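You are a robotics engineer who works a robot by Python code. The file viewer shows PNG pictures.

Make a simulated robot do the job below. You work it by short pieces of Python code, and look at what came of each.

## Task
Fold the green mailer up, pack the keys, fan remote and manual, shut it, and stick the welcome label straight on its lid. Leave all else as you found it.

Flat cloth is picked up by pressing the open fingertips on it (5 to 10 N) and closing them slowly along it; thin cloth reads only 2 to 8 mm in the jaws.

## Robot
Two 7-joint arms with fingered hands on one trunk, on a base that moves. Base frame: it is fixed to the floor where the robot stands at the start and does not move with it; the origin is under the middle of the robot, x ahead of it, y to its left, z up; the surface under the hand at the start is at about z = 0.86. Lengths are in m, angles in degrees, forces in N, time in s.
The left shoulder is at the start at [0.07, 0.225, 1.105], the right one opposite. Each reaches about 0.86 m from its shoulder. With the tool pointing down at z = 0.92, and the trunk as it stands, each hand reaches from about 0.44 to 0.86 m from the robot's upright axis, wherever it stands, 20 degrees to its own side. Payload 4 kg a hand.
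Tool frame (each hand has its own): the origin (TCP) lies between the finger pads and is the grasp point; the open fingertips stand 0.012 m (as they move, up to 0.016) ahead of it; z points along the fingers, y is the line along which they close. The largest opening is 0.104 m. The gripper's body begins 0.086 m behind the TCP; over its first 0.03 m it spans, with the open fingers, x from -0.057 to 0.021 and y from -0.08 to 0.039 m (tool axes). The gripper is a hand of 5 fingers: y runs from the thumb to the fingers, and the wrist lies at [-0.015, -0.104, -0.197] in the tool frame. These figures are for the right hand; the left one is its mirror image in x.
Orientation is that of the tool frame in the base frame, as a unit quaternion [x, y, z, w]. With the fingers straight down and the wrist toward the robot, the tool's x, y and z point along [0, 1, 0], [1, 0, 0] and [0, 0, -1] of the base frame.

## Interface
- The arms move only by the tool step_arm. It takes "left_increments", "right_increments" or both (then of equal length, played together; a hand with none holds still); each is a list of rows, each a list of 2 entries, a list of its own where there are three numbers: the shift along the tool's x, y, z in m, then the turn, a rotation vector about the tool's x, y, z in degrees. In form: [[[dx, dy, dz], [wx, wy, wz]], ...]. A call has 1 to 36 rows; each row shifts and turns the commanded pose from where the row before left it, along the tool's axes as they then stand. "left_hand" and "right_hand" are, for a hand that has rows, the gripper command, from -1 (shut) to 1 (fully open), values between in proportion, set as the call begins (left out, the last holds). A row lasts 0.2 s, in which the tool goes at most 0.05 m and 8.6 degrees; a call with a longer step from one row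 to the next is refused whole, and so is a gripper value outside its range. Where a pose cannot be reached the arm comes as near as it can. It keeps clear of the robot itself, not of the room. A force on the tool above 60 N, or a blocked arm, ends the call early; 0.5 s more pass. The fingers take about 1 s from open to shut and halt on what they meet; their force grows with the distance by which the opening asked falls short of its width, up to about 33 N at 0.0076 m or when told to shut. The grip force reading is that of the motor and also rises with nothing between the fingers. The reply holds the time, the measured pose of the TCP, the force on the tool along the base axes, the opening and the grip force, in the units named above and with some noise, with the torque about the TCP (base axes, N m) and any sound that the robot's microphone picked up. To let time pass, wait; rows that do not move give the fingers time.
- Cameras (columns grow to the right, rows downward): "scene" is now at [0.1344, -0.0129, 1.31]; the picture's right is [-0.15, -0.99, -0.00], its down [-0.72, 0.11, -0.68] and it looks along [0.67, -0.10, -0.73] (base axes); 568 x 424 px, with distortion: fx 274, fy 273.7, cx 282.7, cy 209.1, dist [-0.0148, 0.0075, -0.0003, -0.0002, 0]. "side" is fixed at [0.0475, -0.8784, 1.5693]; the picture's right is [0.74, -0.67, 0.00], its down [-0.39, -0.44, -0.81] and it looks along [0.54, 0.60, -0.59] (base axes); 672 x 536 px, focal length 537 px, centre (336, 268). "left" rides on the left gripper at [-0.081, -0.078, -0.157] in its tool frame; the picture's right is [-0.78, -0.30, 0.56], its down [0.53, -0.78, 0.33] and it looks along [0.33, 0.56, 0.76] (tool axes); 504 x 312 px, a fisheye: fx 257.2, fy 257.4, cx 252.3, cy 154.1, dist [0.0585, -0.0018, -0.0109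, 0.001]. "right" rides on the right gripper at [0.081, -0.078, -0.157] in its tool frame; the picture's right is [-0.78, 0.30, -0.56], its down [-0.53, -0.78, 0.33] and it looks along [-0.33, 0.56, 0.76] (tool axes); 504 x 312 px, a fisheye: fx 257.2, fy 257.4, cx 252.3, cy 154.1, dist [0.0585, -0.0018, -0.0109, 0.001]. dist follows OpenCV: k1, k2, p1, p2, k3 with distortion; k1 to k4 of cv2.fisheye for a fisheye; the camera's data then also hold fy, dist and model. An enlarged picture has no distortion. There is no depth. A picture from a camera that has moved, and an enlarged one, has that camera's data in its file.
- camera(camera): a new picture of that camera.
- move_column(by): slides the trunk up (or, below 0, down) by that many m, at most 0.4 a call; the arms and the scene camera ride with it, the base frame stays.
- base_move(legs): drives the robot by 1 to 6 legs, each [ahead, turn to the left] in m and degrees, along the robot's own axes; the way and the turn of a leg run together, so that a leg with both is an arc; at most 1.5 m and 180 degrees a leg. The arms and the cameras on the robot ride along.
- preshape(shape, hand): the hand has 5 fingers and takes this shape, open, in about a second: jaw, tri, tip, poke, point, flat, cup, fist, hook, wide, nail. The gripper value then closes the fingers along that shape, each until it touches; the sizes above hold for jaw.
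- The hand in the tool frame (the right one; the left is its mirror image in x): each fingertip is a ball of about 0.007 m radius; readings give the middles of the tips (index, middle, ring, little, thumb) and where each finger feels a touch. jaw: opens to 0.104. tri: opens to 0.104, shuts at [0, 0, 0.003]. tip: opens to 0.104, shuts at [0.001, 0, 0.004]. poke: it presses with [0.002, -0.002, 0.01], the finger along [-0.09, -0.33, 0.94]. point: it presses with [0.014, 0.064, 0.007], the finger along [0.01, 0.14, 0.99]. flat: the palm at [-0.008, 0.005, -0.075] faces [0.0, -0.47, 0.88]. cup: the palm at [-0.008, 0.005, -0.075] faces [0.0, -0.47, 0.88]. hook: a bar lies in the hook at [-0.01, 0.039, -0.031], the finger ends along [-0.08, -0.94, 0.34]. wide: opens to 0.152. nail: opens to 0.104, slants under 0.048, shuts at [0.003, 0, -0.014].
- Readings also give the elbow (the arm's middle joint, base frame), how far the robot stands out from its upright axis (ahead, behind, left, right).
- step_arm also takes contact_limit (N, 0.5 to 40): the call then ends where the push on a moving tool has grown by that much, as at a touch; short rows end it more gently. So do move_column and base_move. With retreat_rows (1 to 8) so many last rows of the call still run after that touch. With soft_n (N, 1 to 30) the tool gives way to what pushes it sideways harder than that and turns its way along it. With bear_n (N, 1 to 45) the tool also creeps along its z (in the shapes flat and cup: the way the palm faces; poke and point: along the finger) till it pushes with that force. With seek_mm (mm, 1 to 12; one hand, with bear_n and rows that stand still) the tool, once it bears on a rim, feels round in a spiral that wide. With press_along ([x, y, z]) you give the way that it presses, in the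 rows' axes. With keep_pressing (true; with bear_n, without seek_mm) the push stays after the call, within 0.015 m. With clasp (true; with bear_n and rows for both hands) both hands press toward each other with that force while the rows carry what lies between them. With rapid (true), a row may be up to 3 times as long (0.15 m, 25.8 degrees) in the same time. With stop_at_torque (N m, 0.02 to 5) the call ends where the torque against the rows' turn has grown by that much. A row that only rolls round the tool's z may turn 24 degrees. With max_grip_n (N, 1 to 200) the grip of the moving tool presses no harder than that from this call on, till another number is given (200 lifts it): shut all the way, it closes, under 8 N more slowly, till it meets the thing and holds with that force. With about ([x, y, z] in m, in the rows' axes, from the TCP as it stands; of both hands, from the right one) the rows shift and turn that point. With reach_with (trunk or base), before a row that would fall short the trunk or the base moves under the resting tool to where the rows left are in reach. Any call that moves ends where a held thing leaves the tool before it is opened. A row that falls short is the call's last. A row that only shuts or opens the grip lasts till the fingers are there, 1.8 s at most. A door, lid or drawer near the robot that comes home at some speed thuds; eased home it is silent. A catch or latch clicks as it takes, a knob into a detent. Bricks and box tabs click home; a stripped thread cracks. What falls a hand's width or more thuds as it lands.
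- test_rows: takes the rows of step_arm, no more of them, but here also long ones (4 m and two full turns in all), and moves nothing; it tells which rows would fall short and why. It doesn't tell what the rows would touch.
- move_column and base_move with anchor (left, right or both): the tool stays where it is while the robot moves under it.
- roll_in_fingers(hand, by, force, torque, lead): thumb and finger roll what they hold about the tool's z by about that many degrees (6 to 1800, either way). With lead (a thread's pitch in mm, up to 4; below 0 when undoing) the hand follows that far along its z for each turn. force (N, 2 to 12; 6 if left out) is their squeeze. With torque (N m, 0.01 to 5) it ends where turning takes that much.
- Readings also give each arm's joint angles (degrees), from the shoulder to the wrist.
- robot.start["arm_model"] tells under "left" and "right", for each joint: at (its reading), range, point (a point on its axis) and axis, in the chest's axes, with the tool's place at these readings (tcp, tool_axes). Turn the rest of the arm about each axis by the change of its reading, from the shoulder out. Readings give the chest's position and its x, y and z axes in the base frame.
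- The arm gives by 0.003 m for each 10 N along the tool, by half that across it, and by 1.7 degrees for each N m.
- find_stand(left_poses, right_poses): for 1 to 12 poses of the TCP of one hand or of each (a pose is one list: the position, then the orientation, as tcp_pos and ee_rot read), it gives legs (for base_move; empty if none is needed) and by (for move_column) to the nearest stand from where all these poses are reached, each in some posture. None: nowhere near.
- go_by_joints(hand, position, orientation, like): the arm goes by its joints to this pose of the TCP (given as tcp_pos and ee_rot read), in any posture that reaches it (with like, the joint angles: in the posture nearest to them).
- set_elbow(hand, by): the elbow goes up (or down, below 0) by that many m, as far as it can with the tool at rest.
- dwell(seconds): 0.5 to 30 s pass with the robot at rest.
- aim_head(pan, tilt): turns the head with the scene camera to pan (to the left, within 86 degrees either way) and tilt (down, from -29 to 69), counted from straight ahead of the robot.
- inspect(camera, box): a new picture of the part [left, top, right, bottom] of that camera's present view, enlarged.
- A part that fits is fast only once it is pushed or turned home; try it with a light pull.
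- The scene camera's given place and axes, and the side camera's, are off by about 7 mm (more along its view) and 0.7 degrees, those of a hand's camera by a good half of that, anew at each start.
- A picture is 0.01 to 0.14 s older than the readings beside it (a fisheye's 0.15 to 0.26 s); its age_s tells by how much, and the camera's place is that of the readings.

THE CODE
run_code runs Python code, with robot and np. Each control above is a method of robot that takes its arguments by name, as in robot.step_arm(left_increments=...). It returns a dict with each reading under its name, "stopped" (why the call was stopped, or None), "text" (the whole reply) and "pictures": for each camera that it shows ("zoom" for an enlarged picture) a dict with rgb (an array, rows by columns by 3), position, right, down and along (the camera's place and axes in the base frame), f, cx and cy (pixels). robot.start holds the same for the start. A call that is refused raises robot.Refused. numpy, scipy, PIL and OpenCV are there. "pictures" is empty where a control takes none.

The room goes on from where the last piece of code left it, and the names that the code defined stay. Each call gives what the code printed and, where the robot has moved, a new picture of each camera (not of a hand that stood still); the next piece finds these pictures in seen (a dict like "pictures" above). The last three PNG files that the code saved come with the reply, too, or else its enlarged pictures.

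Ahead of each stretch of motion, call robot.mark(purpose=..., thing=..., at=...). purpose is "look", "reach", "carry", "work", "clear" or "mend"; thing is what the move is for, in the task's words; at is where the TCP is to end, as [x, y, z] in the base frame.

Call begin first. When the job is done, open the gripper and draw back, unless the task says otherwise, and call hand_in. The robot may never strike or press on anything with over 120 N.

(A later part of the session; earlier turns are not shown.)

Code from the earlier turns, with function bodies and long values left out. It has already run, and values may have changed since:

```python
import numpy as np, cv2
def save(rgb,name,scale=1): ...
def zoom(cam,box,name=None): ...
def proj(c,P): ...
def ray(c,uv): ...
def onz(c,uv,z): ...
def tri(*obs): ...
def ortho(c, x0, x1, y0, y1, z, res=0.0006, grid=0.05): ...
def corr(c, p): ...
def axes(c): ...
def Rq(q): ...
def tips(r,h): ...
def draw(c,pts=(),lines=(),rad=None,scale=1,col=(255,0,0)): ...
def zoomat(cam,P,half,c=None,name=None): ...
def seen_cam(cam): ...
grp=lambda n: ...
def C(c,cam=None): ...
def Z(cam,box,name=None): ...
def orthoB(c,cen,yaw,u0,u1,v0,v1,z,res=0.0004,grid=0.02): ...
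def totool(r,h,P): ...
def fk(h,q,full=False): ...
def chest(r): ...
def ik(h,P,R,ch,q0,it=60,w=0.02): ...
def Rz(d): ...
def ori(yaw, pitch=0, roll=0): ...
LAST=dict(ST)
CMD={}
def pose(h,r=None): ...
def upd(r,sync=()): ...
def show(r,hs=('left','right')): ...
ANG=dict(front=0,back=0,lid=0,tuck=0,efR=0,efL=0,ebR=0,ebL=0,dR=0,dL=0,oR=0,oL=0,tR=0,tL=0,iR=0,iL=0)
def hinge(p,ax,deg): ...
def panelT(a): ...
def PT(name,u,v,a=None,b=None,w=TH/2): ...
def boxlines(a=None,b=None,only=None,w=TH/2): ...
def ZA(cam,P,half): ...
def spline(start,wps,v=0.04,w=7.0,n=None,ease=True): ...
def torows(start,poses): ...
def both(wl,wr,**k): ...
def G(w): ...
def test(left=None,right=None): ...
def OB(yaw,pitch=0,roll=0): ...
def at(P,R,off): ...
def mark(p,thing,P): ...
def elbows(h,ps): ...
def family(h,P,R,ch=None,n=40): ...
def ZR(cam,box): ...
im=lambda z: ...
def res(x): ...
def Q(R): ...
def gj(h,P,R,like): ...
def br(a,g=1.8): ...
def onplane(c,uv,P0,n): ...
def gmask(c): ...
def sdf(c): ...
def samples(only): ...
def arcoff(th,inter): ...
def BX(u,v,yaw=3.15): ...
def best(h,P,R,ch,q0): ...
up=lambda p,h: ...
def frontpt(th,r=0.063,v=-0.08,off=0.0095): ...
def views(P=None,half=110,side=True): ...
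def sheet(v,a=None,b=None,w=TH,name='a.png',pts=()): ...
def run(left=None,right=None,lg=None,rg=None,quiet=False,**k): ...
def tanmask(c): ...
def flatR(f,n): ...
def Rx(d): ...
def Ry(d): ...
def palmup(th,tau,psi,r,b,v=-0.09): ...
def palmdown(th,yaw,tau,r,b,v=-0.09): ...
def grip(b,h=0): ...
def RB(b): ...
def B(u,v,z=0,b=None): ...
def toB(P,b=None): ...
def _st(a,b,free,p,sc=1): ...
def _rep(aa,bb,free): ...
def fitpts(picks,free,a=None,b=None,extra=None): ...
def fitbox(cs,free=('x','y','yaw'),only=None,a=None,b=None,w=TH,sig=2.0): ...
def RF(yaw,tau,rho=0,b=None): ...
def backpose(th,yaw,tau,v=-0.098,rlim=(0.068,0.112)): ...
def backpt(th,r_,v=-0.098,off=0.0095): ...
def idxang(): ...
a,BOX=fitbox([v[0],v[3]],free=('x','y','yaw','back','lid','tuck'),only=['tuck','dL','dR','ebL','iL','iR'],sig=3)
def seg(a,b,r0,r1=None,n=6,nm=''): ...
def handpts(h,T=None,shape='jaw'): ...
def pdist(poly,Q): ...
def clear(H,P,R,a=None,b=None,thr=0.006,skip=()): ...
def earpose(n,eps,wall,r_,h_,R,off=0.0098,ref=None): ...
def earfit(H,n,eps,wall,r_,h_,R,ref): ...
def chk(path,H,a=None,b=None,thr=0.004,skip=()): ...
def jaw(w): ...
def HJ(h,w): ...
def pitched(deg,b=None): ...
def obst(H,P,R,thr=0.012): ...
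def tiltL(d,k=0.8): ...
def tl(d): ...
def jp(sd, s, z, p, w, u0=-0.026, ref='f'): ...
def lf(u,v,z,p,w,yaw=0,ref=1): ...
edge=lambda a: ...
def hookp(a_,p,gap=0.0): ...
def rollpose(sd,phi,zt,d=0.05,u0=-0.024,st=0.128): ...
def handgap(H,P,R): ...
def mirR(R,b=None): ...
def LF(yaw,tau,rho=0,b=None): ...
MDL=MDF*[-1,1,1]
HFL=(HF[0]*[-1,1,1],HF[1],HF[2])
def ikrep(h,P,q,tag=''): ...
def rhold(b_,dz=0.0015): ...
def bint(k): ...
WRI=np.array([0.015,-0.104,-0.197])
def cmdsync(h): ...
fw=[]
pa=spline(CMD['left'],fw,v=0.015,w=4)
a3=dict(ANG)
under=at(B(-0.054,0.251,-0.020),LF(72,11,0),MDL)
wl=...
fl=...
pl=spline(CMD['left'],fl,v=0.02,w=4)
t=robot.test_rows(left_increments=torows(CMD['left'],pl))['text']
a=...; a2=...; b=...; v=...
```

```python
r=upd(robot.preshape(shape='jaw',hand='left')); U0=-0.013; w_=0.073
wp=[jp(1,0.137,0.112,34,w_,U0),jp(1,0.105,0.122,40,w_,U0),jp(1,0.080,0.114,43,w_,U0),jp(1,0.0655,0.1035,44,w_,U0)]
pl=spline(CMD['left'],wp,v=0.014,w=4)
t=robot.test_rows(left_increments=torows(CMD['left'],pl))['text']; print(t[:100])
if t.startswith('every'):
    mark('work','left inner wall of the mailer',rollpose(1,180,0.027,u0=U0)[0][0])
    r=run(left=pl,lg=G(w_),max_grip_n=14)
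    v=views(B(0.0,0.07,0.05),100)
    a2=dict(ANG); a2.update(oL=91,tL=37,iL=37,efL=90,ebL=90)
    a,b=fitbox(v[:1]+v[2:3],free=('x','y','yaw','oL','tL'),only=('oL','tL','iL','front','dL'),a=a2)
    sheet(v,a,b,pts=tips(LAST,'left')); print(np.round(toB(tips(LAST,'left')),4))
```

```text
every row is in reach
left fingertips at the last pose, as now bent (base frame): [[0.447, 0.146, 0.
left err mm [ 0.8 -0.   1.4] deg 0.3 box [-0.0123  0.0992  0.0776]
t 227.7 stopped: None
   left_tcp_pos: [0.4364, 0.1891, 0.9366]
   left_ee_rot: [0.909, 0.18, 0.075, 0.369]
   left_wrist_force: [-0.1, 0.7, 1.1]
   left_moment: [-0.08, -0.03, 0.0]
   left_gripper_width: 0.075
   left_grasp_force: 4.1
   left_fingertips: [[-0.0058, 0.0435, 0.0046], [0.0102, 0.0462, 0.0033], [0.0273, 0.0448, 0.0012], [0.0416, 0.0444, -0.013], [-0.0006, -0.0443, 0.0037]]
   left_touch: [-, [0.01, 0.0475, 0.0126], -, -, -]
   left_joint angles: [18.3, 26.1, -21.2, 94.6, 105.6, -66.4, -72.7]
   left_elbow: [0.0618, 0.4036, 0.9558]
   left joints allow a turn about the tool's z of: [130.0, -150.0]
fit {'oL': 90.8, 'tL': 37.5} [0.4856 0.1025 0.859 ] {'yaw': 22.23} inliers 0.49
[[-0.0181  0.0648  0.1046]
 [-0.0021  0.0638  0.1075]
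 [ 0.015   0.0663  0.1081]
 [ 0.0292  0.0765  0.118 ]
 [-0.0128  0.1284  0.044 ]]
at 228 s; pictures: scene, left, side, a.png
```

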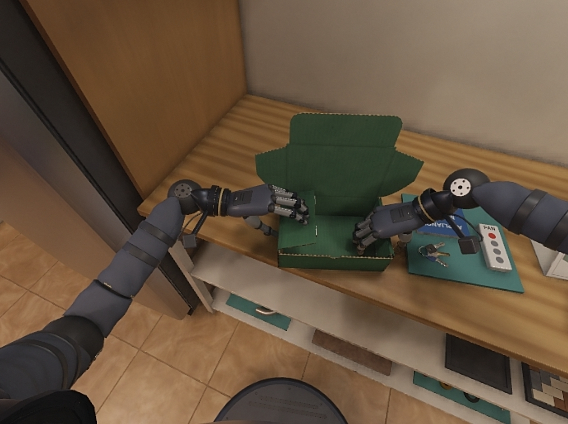

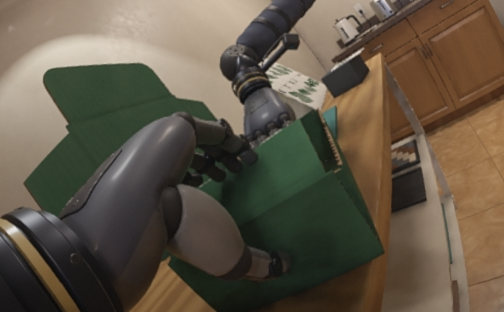

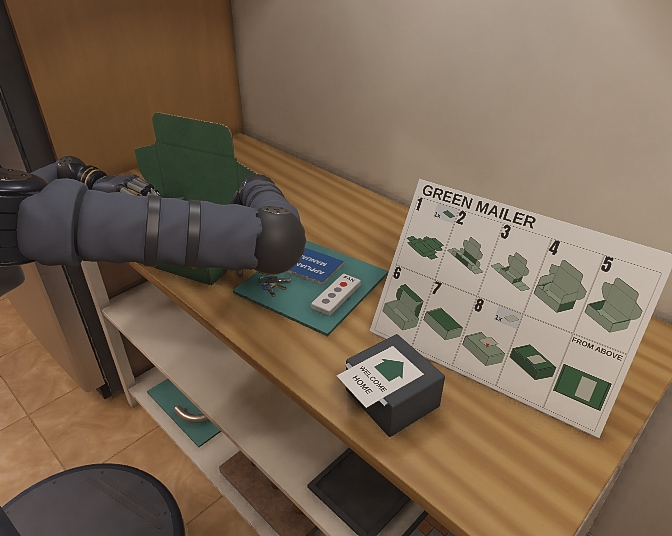

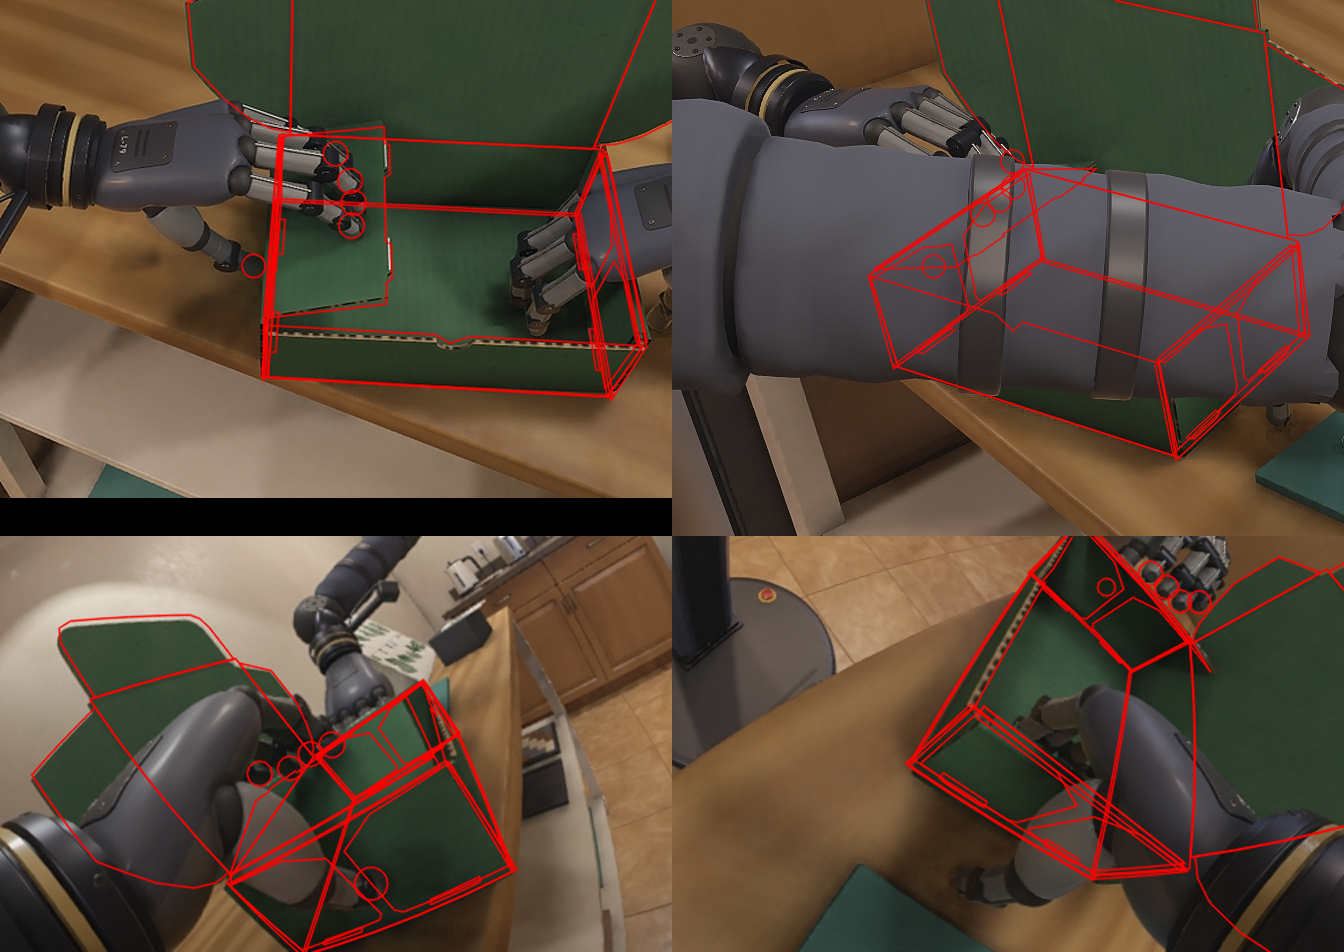

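```python
BOX.update(c=b['c'],yaw=b['yaw']); CMD['left']=pose('left')
for phi,zt in ((97,0.039),(120,0.035),(143,0.031),(163,0.029)):
    P,w_,p=rollpose(1,phi,zt,u0=U0,st=0.129)
    r=run(left=spline(CMD['left'],[P],n=3,ease=False),lg=G(w_),max_grip_n=12,quiet=True)
    print(phi,round(w_,4),LAST['left_gripper_width'],LAST['left_grasp_force'],LAST['left_wrist_force'],r.get('heard'))
    if r['stopped'] or np.linalg.norm(LAST['left_wrist_force'])>12: break
else:
    P=(B(U0,0.1150,0.031),OB(-90,0))
    r=run(left=spline(CMD['left'],[P],n=3,ease=False)+[P]*3,lg=-1,max_grip_n=24)
zs=ZA('scene',B(-0.03,0.11,0.05),45); save(br(zs['rgb']),'b.png')
zl=Z('left',[174,90,364,250]); save(br(zl['rgb']),'c.png')
```

```text
97 0.0649 0.0575 1.8 [-0.4, 1.8, 3.0] None
120 0.0546 0.0496 1.8 [-0.4, 2.3, 3.5] None
143 0.0404 0.0392 5.4 [0.8, 0.1, 1.7] None
163 0.0251 0.027 11.6 [-1.2, 0.8, 3.7] None
left err mm [-0.1 -2.7  3.8] deg 0.5 box [-0.0141  0.1125  0.0348]
t 233.9 stopped: None
   left_tcp_pos: [0.43, 0.2013, 0.8938]
   left_ee_rot: [0.981, 0.194, 0.001, 0.004]
   left_wrist_force: [-0.1, -4.9, 10.3]
   left_mean force: [0.44, -4.49, 10.08]
   left_moment: [-0.19, -0.02, -0.02]
   left_gripper_width: 0.0203
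   left_grasp_force: 24.0
   left_fingertips: [[-0.0053, 0.0175, 0.0034], [0.0113, 0.0182, 0.0026], [0.0271, 0.0174, -0.001], [0.0416, 0.0162, -0.0122], [0.0002, -0.0143, 0.0021]]
   left_touch: [[-0.0058, 0.0131, 0.004], [0.0112, 0.0134, 0.0048], [0.027, 0.0124, 0.0011], -, [-0.0004, -0.0093, 0.0027]]
   left_joint angles: [37.3, 28.9, -43.4, 100.8, 70.4, -78.3, -38.2]
   left_elbow: [0.1354, 0.435, 1.0103]
   left joints allow a turn about the tool's z of: [150.0, -120.0]
at 234 s; pictures: scene, left, side, b.png, c.png
```

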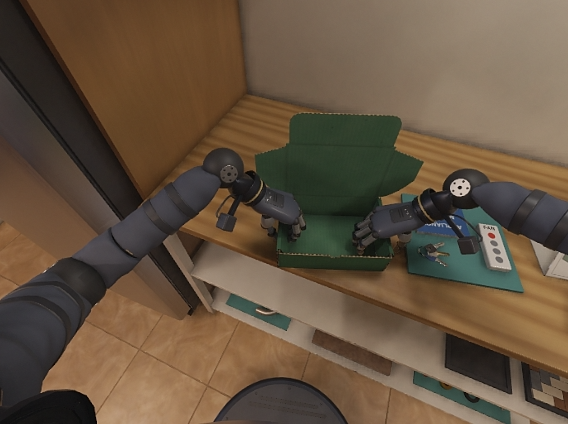

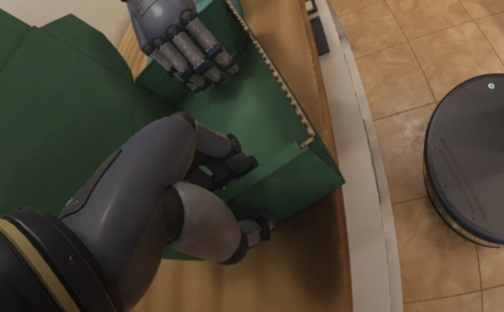

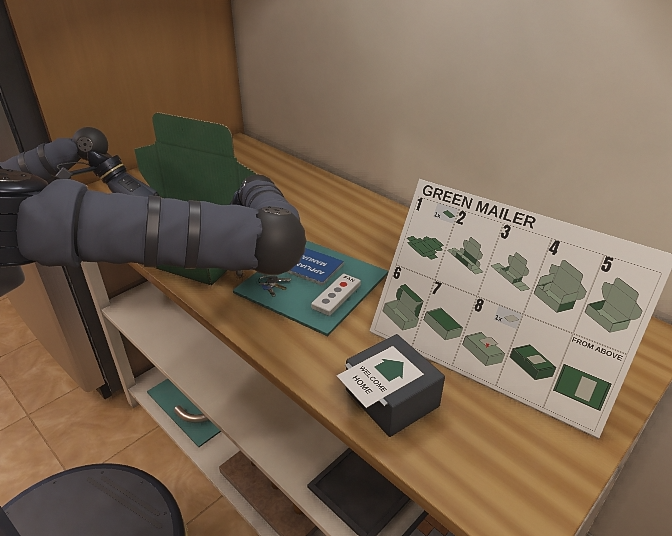

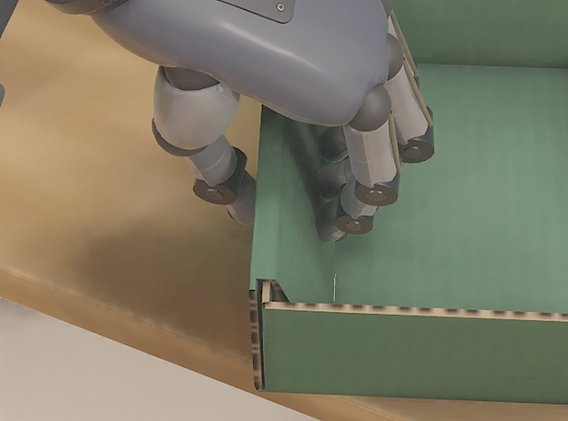

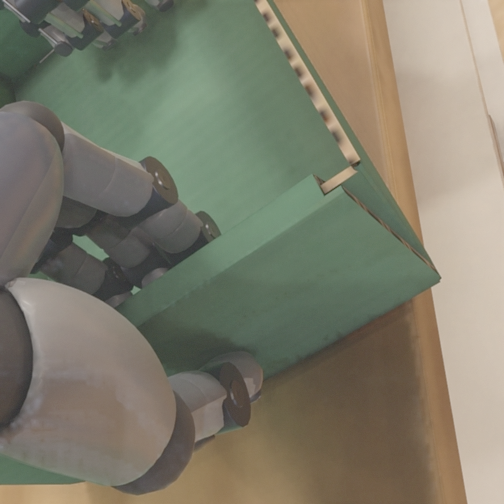

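```python
P=(B(U0,0.1145,0.0385),OB(-90,0))
r=run(left=spline(CMD['left'],[P],n=2,ease=False)+[P]*3,lg=-1,max_grip_n=28)
zs=ZA('scene',B(-0.03,0.11,0.05),45); save(br(zs['rgb']),'b.png')
zl=Z('left',[174,90,364,250]); save(br(zl['rgb']),'c.png')
```

```text
left err mm [-2.5 -0.7 -3.3] deg 0.5 box [-0.0155  0.1148  0.0352]
t 235.3 stopped: None
   left_tcp_pos: [0.4278, 0.2029, 0.8942]
   left_ee_rot: [0.981, 0.194, -0.004, -0.002]
   left_wrist_force: [-3.3, 1.1, -0.9]
   left_mean force: [-2.55, 1.18, -0.07]
   left_moment: [-0.06, 0.02, -0.04]
   left_gripper_width: 0.0094
   left_grasp_force: 27.5
   left_fingertips: [[-0.0015, 0.0093, 0.0037], [0.0111, 0.0101, 0.0018], [0.0269, 0.012, -0.0019], [0.0426, 0.0101, -0.0118], [0.0023, -0.0084, 0.0012]]
   left_touch: [[-0.0013, 0.0051, 0.0028], [0.0095, 0.0057, 0.0021], -, [0.043, 0.0042, -0.0117], [0.0021, -0.0046, 0.0016]]
   left_joint angles: [37.5, 29.1, -43.6, 101.2, 70.2, -79.1, -37.5]
   left_elbow: [0.1381, 0.433, 1.0075]
   left joints allow a turn about the tool's z of: [160.0, -120.0]
at 235 s; pictures: scene, left, side, b.png, c.png
```

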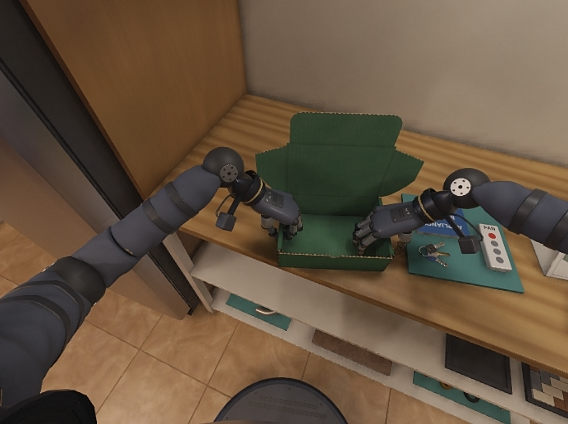

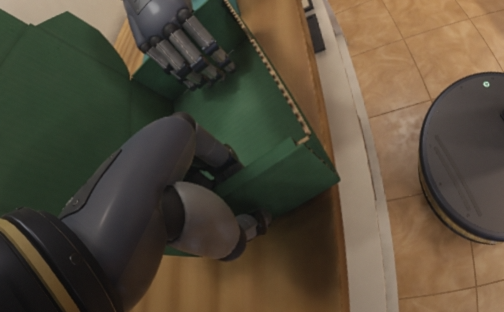

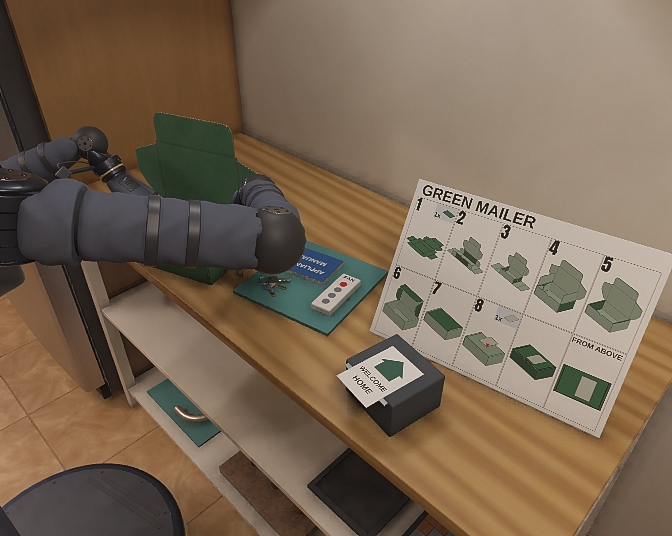

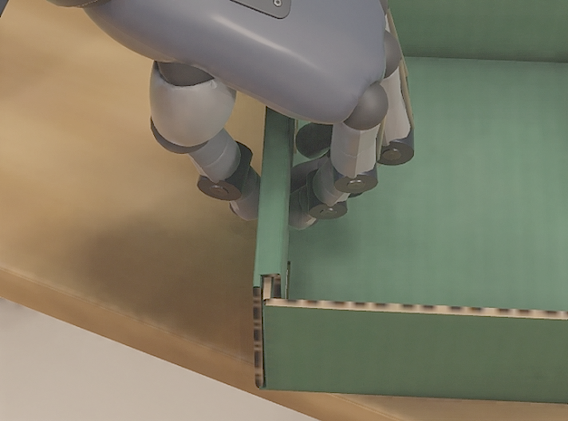

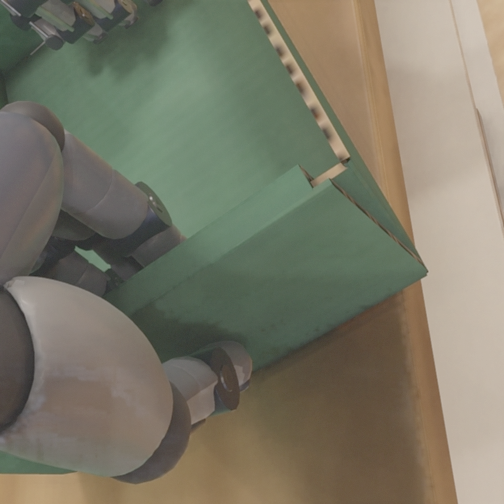

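```python
r=run(left=[CMD['left']]*5,bear_n=20)
zs=ZA('scene',B(-0.05,0.11,0.07),25); save(br(zs['rgb']),'b.png')
zl=Z('left',[250,110,330,190]); save(br(zl['rgb']),'c.png')
```

```text
left err mm [-1.2 -0.3 -6.1] deg 0.3 box [-0.0142  0.1147  0.0324]
t 236.7 stopped: None
   left_tcp_pos: [0.4291, 0.2033, 0.8914]
   left_ee_rot: [0.981, 0.193, 0.002, 0.001]
   left_wrist_force: [-6.1, 4.2, 20.2]
   left_mean force: [-5.37, 2.58, 14.46]
   left_moment: [0.03, -0.01, -0.08]
   left_gripper_width: 0.0097
   left_grasp_force: 27.5
   left_fingertips: [[-0.0015, 0.0093, 0.0037], [0.0117, 0.0101, 0.0009], [0.0274, 0.0102, -0.0011], [0.042, 0.0083, -0.0119], [0.0023, -0.0084, 0.0012]]
   left_touch: [[-0.0009, 0.0052, 0.0028], [0.0107, 0.0053, 0.002], [0.0271, 0.0038, -0.001], [0.0416, 0.0039, -0.0122], [0.0026, -0.0053, 0.0009]]
   left_joint angles: [37.2, 29.1, -43.6, 100.8, 70.2, -78.3, -38.6]
   left_elbow: [0.1346, 0.4335, 1.0068]
   left joints allow a turn about the tool's z of: [150.0, -130.0]
at 237 s; pictures: scene, side, b.png, c.png
```

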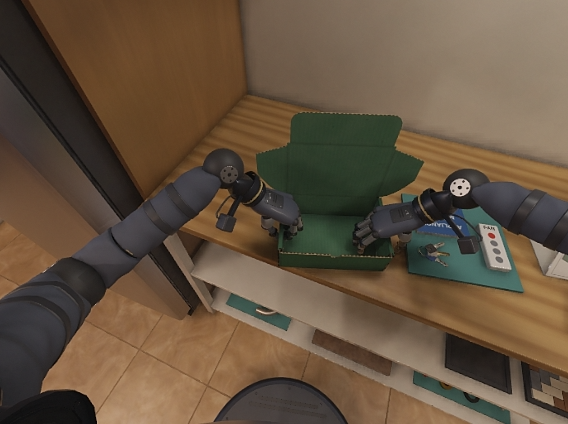

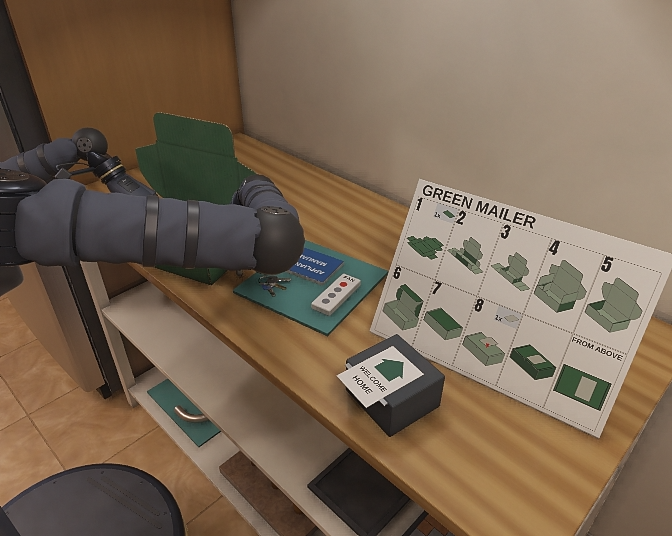

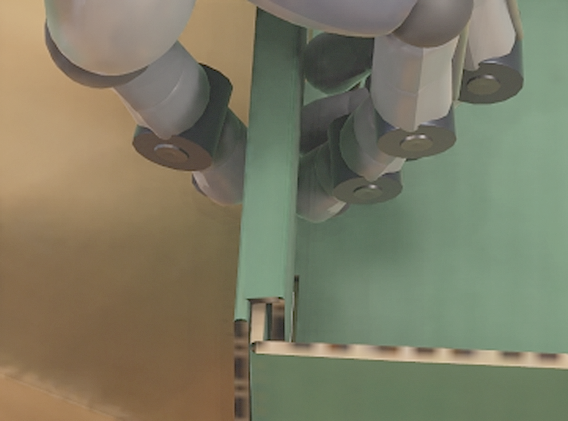

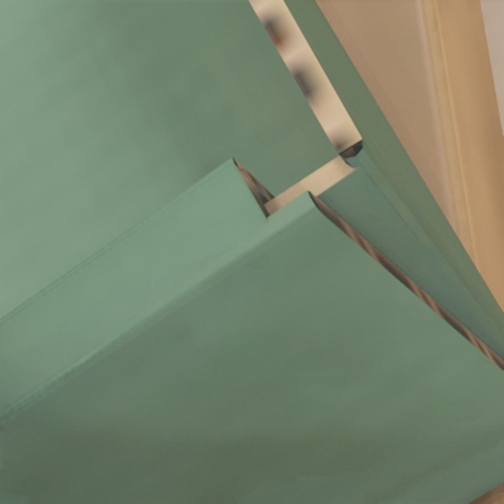

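```python
for n,u1,u2 in (('inner',(285,298),(233,158)),('outer',(248,298),(267,218))):
    t=tri((zs,u1),(zl,u2)); print(n,t[1],np.round(toB(t[0]),4))
ANG.update(oL=90,tL=82,iL=98,efL=90,ebL=90)
HLn=handpts('left'); pL,RL=pose('left'); WR=pL+HLn[0]@RL.T; HR=HLn
HRo=HJ('right',0.104); IDR=np.array([0.0061,0.058,0.003]); cmdsync('right'); ch=chest(LAST); q=np.array(LAST['right_joint angles'])
for yaw in (0,12,22,32):
  for p in (25,33):
    P=at(B(-0.060,0.1115,0.084),OB(yaw,p),IDR); print(yaw,p,handgap(HRo,*P),clear(HRo,*P,thr=0.008)); ikrep('right',P,q)
```

```text
inner [0.0002, 0.0002] [-0.0709  0.1095  0.0766]
outer [0.0003, 0.0003] [-0.071   0.1163  0.0759]
right cmd-meas mm [ -0.8  -4.7 -18.8] deg [-2.7  0.1 -0. ]
0 25 ('ring', 'idxP', np.float64(19.0)) {'efL': ('idx', 3.0), 'oL': ('idx', 1.3), 'tL': ('idx', -2.9), 'iL': ('idx', -1.5)}
 [0.34  0.157 0.921] e 0.0 0.0 [  0   3 -62 126 -48 -83  46] elb [ 0.14 -0.19  0.9 ] wr [0.18 0.08 1.06]
0 33 ('mid', 'idxP', np.float64(19.1)) {'efL': ('idx', 3.1), 'oL': ('idx', 1.4), 'tL': ('idx', -2.8), 'iL': ('idx', -1.4)}
 [0.344 0.158 0.914] e 0.0 0.0 [ -3   6 -64 123 -57 -74  54] elb [ 0.13 -0.21  0.9 ] wr [0.17 0.07 1.02]
12 25 ('ring', 'idxP', np.float64(12.1)) {'efL': ('idx', 2.9), 'oL': ('idx', 1.2), 'tL': ('idx', -2.9), 'iL': ('idx', -1.5)}
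 [0.347 0.148 0.921] e 0.0 0.0 [  9  15 -64 131 -31 -80  47] elb [ 0.21 -0.24  0.92] wr [0.21 0.04 1.06]
12 33 ('ring', 'idxP', np.float64(12.6)) {'efL': ('idx', 3.0), 'oL': ('idx', 1.3), 'tL': ('idx', -2.8), 'iL': ('idx', -1.4)}
 [0.35  0.15  0.914] e 0.0 0.0 [  1  17 -63 129 -43 -67  50] elb [ 0.17 -0.26  0.91] wr [0.2  0.03 1.02]
22 25 ('ring', 'idxP', np.float64(6.4)) {'efL': ('idx', 2.9), 'oL': ('idx', 1.1), 'tL': ('idx', -2.9), 'iL': ('idx', -1.5)}
 [0.354 0.141 0.921] e 0.0 0.0 [ 17  25 -66 134 -19 -73  49] elb [ 0.26 -0.28  0.94] wr [0.24 0.01 1.06]
22 33 ('ring', 'idxP', np.float64(6.8)) {'efL': ('idx', 3.0), 'oL': ('idx', 1.2), 'tL': ('idx', -2.8), 'iL': ('idx', -1.4)}
 [0.356 0.144 0.914] e 0.0 0.0 [  5  25 -60 131 -30 -58  47] elb [ 0.2  -0.3   0.93] wr [ 0.23 -0.    1.02]
32 25 ('ring', 'idxP', np.float64(0.9)) {'efL': ('idx', 2.9), 'oL': ('idx', 1.0), 'tL': ('idx', -3.0), 'iL': ('idx', -1.5)}
 [0.361 0.136 0.921] e 0.0 0.0 [ 23  34 -67 134  -6 -62  47] elb [ 0.29 -0.32  0.97] wr [ 0.27 -0.02  1.06]
32 33 ('ring', 'idxP', np.float64(1.4)) {'efL': ('idx', 3.0), 'oL': ('idx', 1.1), 'tL': ('idx', -2.8), 'iL': ('idx', -1.4)}
 [0.363 0.139 0.914] e 0.0 0.0 [  8  31 -57 132 -15 -48  41] elb [ 0.23 -0.33  0.95] wr [ 0.26 -0.03  1.02]
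at 237 s; pictures: scene, side
```

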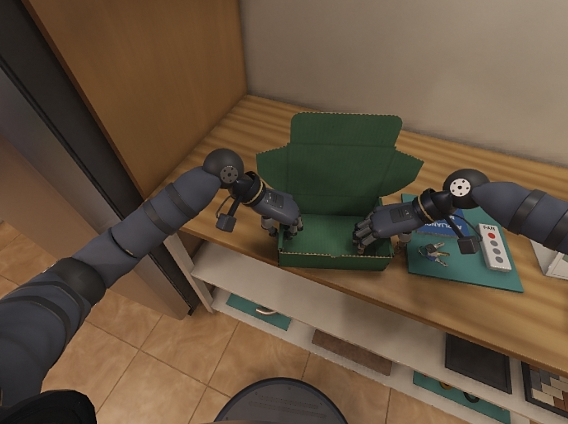

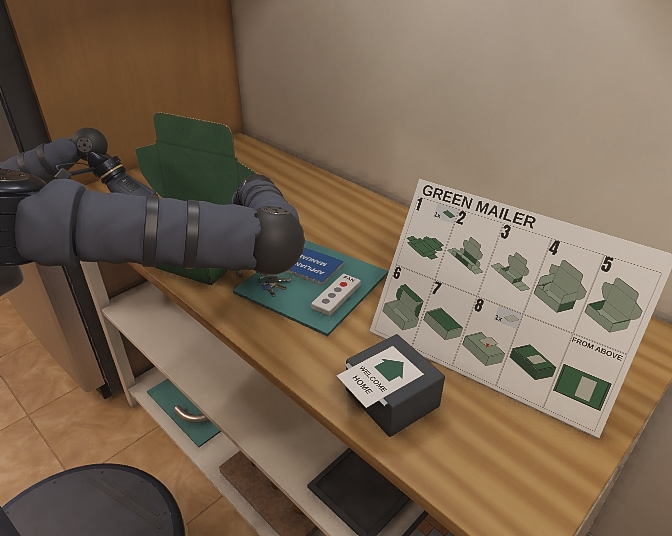

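```python
p0=CMD['right']; pm,Rm_=pose('right')
tp=at(B(-0.060,0.1115,0.0925),OB(18,28),IDR)
wr=[(pm+[0,0,0.012],Rm_),(B(-0.024,-0.103,0.095),OB(88,-1)),(B(-0.05,-0.06,0.125),OB(70,8)),(B(-0.10,0.02,0.125),OB(42,20)),at(B(-0.072,0.100,0.135),OB(21,27),IDR),tp]
pr=spline(p0,wr,v=0.035,w=7); print(len(pr))
for i,P in enumerate(pr): print(i,np.round(toB(P[0]),3),clear(HRo,*P,thr=0.012),obst(HRo,*P,0.012),handgap(HRo,*P) if i>10 else '')
t=robot.test_rows(right_increments=torows(CMD['right'],pr))['text']; print(t[:400])
```

```text
18
0 [-0.021 -0.115  0.008] {'base': ('idx', -8.0), 'oR': ('palm', 9.6), 'tR': ('palm', 7.3), 'iR': ('palm', 8.6), 'table': ('mid', -6.4)} {'mat': ('th', -0.8)} 
1 [-0.02  -0.112  0.034] {} {} 
2 [-0.021 -0.108  0.069] {} {} 
3 [-0.024 -0.103  0.095] {} {} 
4 [-0.029 -0.093  0.109] {} {} 
5 [-0.038 -0.079  0.12 ] {} {} 
6 [-0.048 -0.063  0.125] {} {} 
7 [-0.057 -0.048  0.125] {} {} 
8 [-0.068 -0.032  0.125] {} {} 
9 [-0.08  -0.015  0.125] {} {} 
10 [-0.09   0.002  0.125] {} {} 
11 [-0.099  0.018  0.125] {} {} ('idx', 'palm', np.float64(35.9))
12 [-0.107  0.034  0.124] {} {} ('mid', 'palm', np.float64(33.1))
13 [-0.116  0.051  0.121] {} {} ('mid', 'palm', np.float64(30.8))
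14 [-0.12   0.067  0.116] {} {} ('mid', 'palm', np.float64(28.7))
15 [-0.118  0.079  0.107] {} {} ('mid', 'palm', np.float64(21.5))
16 [-0.112  0.087  0.081] {} {} ('ring', 'idxP', np.float64(10.0))
17 [-0.108  0.089  0.068] {'efL': ('idx', 11.3), 'oL': ('idx', 8.8), 'tL': ('idx', 5.6), 'iL': ('idx', 7.1)} {} ('ring', 'idxP', np.float64(8.0))
right hand would fall short: row 14, 15 (row 14: joint 4 at its end (1 is at the shoulder); short by 0.016 m and 6.0 degrees; another posture of the arm reaches the last pose; with reach_with the robot looks for a place from which the rows are in reach)
right fingertips at the last pose, as now bent (base frame): [[0.377, 0.172, 0.943], [0.388, 0.161, 0.943], [0.398, 0.147, 0.947], [0.404, 0.133,
at 237 s; pictures: scene, side
```

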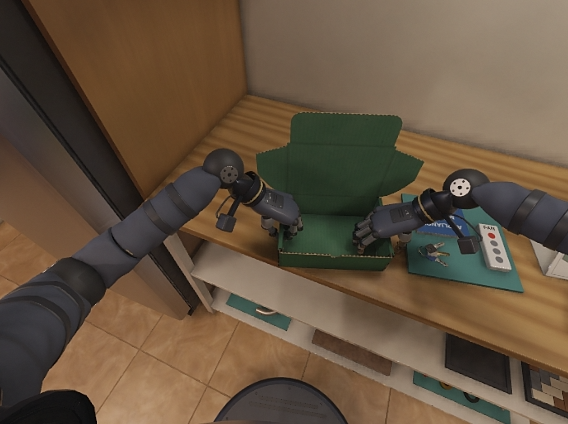

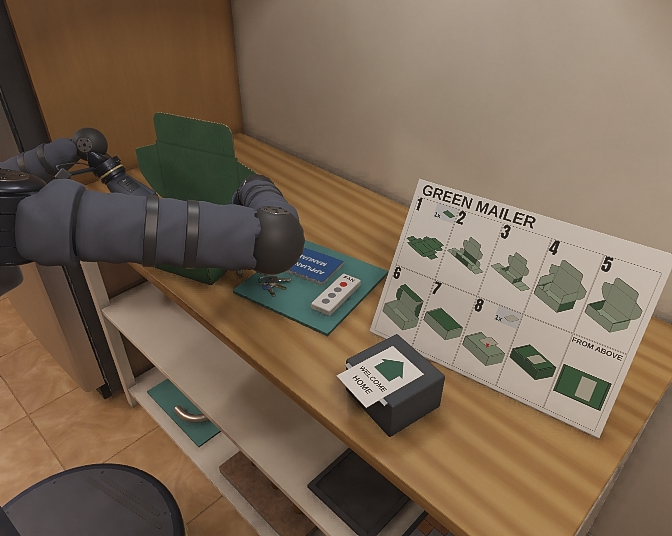

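```python
wr=[(pm+[0,0,0.012],Rm_),(B(-0.024,-0.103,0.092),OB(88,-1)),(B(-0.045,-0.055,0.112),OB(70,8)),(B(-0.085,0.03,0.108),OB(42,20)),at(B(-0.066,0.102,0.118),OB(21,27),IDR),tp]
pr=spline(p0,wr,v=0.035,w=7); print(len(pr)); ok=True
for i,P in enumerate(pr[3:]):
    c=clear(HRo,*P,thr=0.012); g=handgap(HRo,*P)
    if c or g[2]<20: print(i+3,np.round(toB(P[0]),3),c,g)
t=robot.test_rows(right_increments=torows(CMD['right'],pr))['text']; print(t[:200])
if t.startswith('every'):
    mark('reach','top of the left side wall',tp[0])
    r=run(right=pr[:3],quiet=True); r=run(right=pr[3:],rg=1.0)
    print(np.round(toB(tips(LAST,'right')),4),LAST['left_wrist_force'],np.round(toB(pose('left')[0]),4))
    zs=ZA('scene',B(-0.06,0.11,0.08),30); save(br(zs['rgb']),'b.png')
    zl=ZA('right',B(-0.06,0.11,0.08),45); save(br(zl['rgb']),'c.png')
    zr=Z('left',[214,80,334,200]); save(br(zr['rgb']),'d.png')
```

```text
18
11 [-0.081  0.023  0.109] {} ('idx', 'idxP', np.float64(14.4))
12 [-0.09   0.037  0.107] {} ('idx', 'palm', np.float64(11.8))
13 [-0.101  0.051  0.105] {} ('mid', 'palm', np.float64(13.0))
14 [-0.111  0.064  0.102] {} ('mid', 'palm', np.float64(15.9))
15 [-0.114  0.075  0.096] {} ('mid', 'palm', np.float64(16.0))
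16 [-0.11   0.085  0.08 ] {} ('ring', 'idxP', np.float64(8.8))
17 [-0.108  0.089  0.068] {'efL': ('idx', 11.3), 'oL': ('idx', 8.8), 'tL': ('idx', 5.6), 'iL': ('idx', 7.1)} ('ring', 'idxP', np.float64(8.0))
every row is in reach
right fingertips at the last pose, as now bent (base frame): [[0.377, 0.172, 0.943], [0.388, 0.161, 0.943], [0.398, 0.147, 0.947], [0.403, 0.133, 0.959], [0.324, 0.12, 0.904]]
right err mm [ 4.   1.4 -2.2] deg 0.3 box [-0.1039  0.0892  0.0657]
t 242.1 stopped: None
   right_tcp_pos: [0.3557, 0.1458, 0.9247]
   right_ee_rot: [0.408, 0.88, 0.222, 0.102]
   right_wrist_force: [-0.6, 0.4, 0.1]
   right_moment: [0.01, 0.01, -0.01]
   right_gripper_width: 0.1023
   right_grasp_force: 0.0
   right_fingertips: [[0.0064, 0.0581, 0.003], [-0.0113, 0.0585, 0.0042], [-0.0277, 0.0594, -0.0005], [-0.0431, 0.0541, -0.0165], [0.0002, -0.0587, 0.0018]]
   right_joint angles: [35.2, 27.1, -86.4, 133.0, -23.8, -82.7, 70.3]
   right_elbow: [0.3428, -0.2663, 0.9854]
   right joints allow a turn about the tool's z of: [70.0, -110.0]
[[-0.0558  0.1116  0.0906]
 [-0.0495  0.095   0.0897]
 [-0.0458  0.079   0.0942]
 [-0.0526  0.0605  0.1058]
 [-0.1523  0.0737  0.0363]] [-6.6, 2.9, 20.8] [-0.0135  0.114   0.0331]
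at 242 s; pictures: scene, right, side, b.png, c.png, d.png
```

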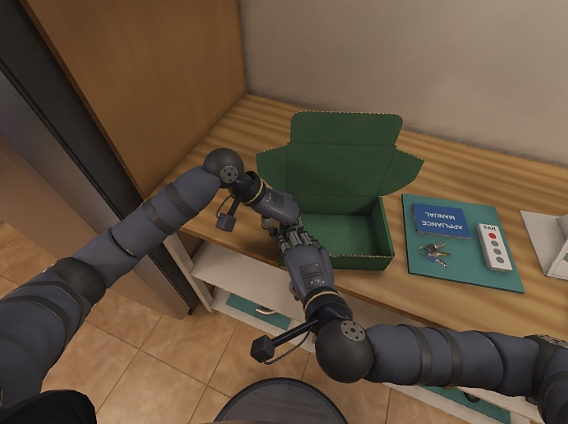

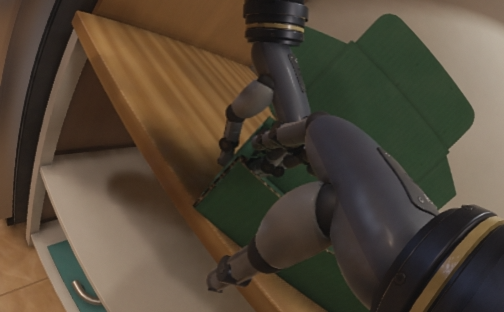

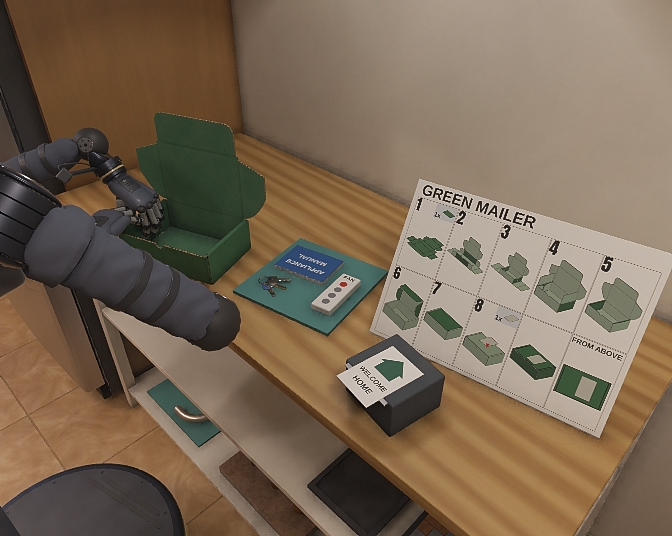

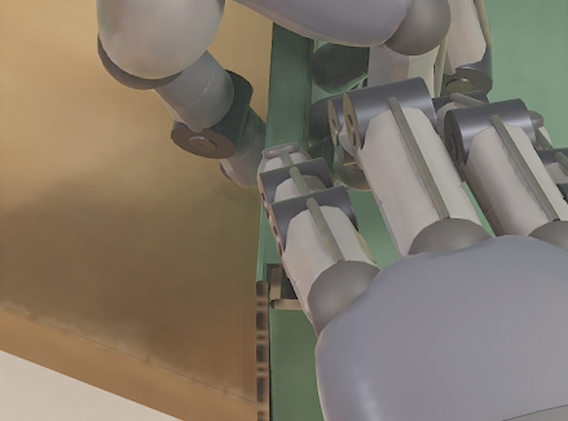

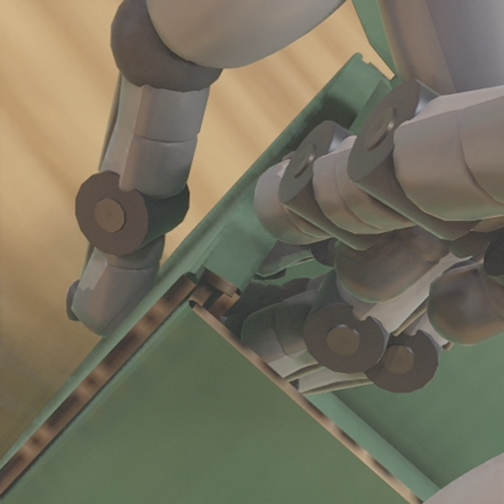

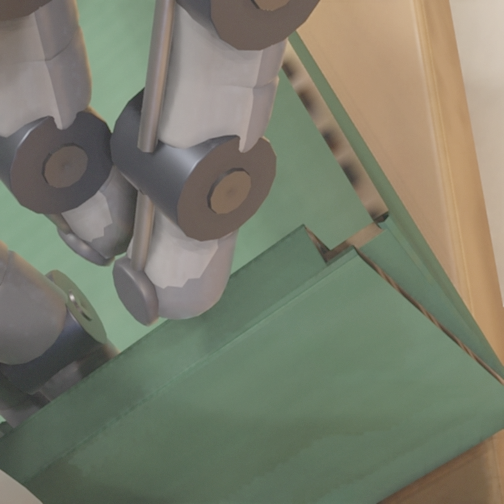

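```python
CMD['right']=pose('right'); P=CMD['right']; P1=(P[0]+RB(BOX)@np.array([-0.004,-0.0005,-0.003]),P[1])
mark('work','top of the left side wall, pressed home',P1[0]-[0,0,0.004])
dn_=[float(x) for x in P[1].T@np.array([0,0,-1.])]
r=run(right=[P1]*7,bear_n=18,press_along=dn_)
print(np.round(toB(tips(LAST,'right')),4),LAST['left_wrist_force'],LAST['left_gripper_width'])
zr=Z('left',[214,80,334,200]); save(br(zr['rgb']),'d.png')
```

```text
right err mm [  0.7   2.  -11.4] deg 2.5 box [-0.1065  0.0903  0.0513]
t 243.9 stopped: None
   right_tcp_pos: [0.3529, 0.1458, 0.9103]
   right_ee_rot: [0.406, 0.874, 0.242, 0.109]
   right_wrist_force: [-1.1, -0.5, 17.9]
   right_mean force: [-1.9, -1.23, 11.01]
   right_moment: [0.7, -0.71, 0.08]
   right_gripper_width: 0.104
   right_grasp_force: 0.1
   right_fingertips: [[0.0062, 0.0643, 0.0003], [-0.0113, 0.0585, 0.0042], [-0.0277, 0.0594, -0.0005], [-0.0416, 0.0533, -0.0176], [0.0002, -0.0587, 0.0018]]
   right_touch: [[0.0054, 0.0618, 0.0038], -, -, -, -]
   right_joint angles: [32.5, 28.3, -88.1, 130.9, -30.0, -78.8, 73.1]
   right_elbow: [0.3314, -0.278, 0.9815]
   right joints allow a turn about the tool's z of: [80.0, -120.0]
   heard: click, click
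[[-0.0557  0.1132  0.084 ]
 [-0.0531  0.0956  0.0776]
 [-0.0496  0.0795  0.082 ]
 [-0.0585  0.0619  0.0935]
 [-0.1537  0.0753  0.0197]] [-3.2, 3.8, 19.3] 0.01
at 244 s; pictures: scene, right, side, d.png
```

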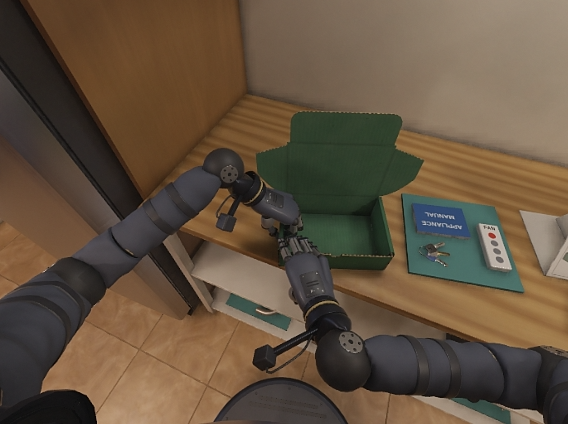

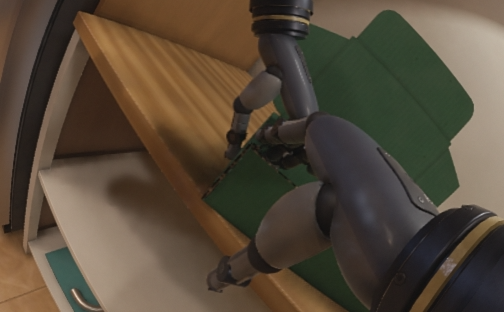

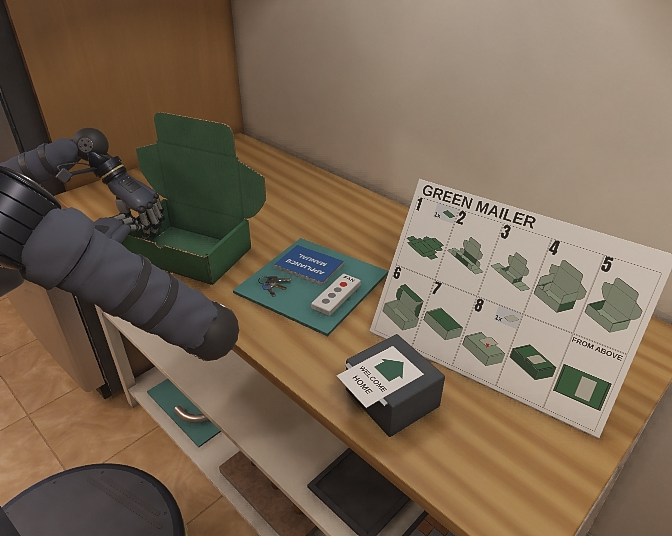

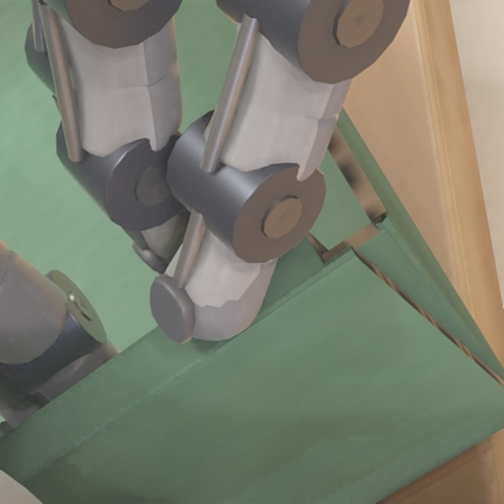

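```python
ANG.update(tL=90,iL=90)
Pm=np.array([0.62,-0.18,0.87])
zs=ZA('scene',Pm,62); zd=ZA('side',Pm,85)
save(br(zs['rgb']),'b.png'); save(br(zd['rgb']),'c.png')
ks=ZA('scene',[0.56,-0.13,0.868],24); kd=ZA('side',[0.56,-0.13,0.868],28)
h=max(ks['rgb'].shape[0],kd['rgb'].shape[0]); save(np.hstack([np.pad(br(i['rgb']),((0,h-i['rgb'].shape[0]),(0,0),(0,0))) for i in (ks,kd)]),'d.png')
```

```text
at 244 s; pictures: b.png, c.png, d.png
```

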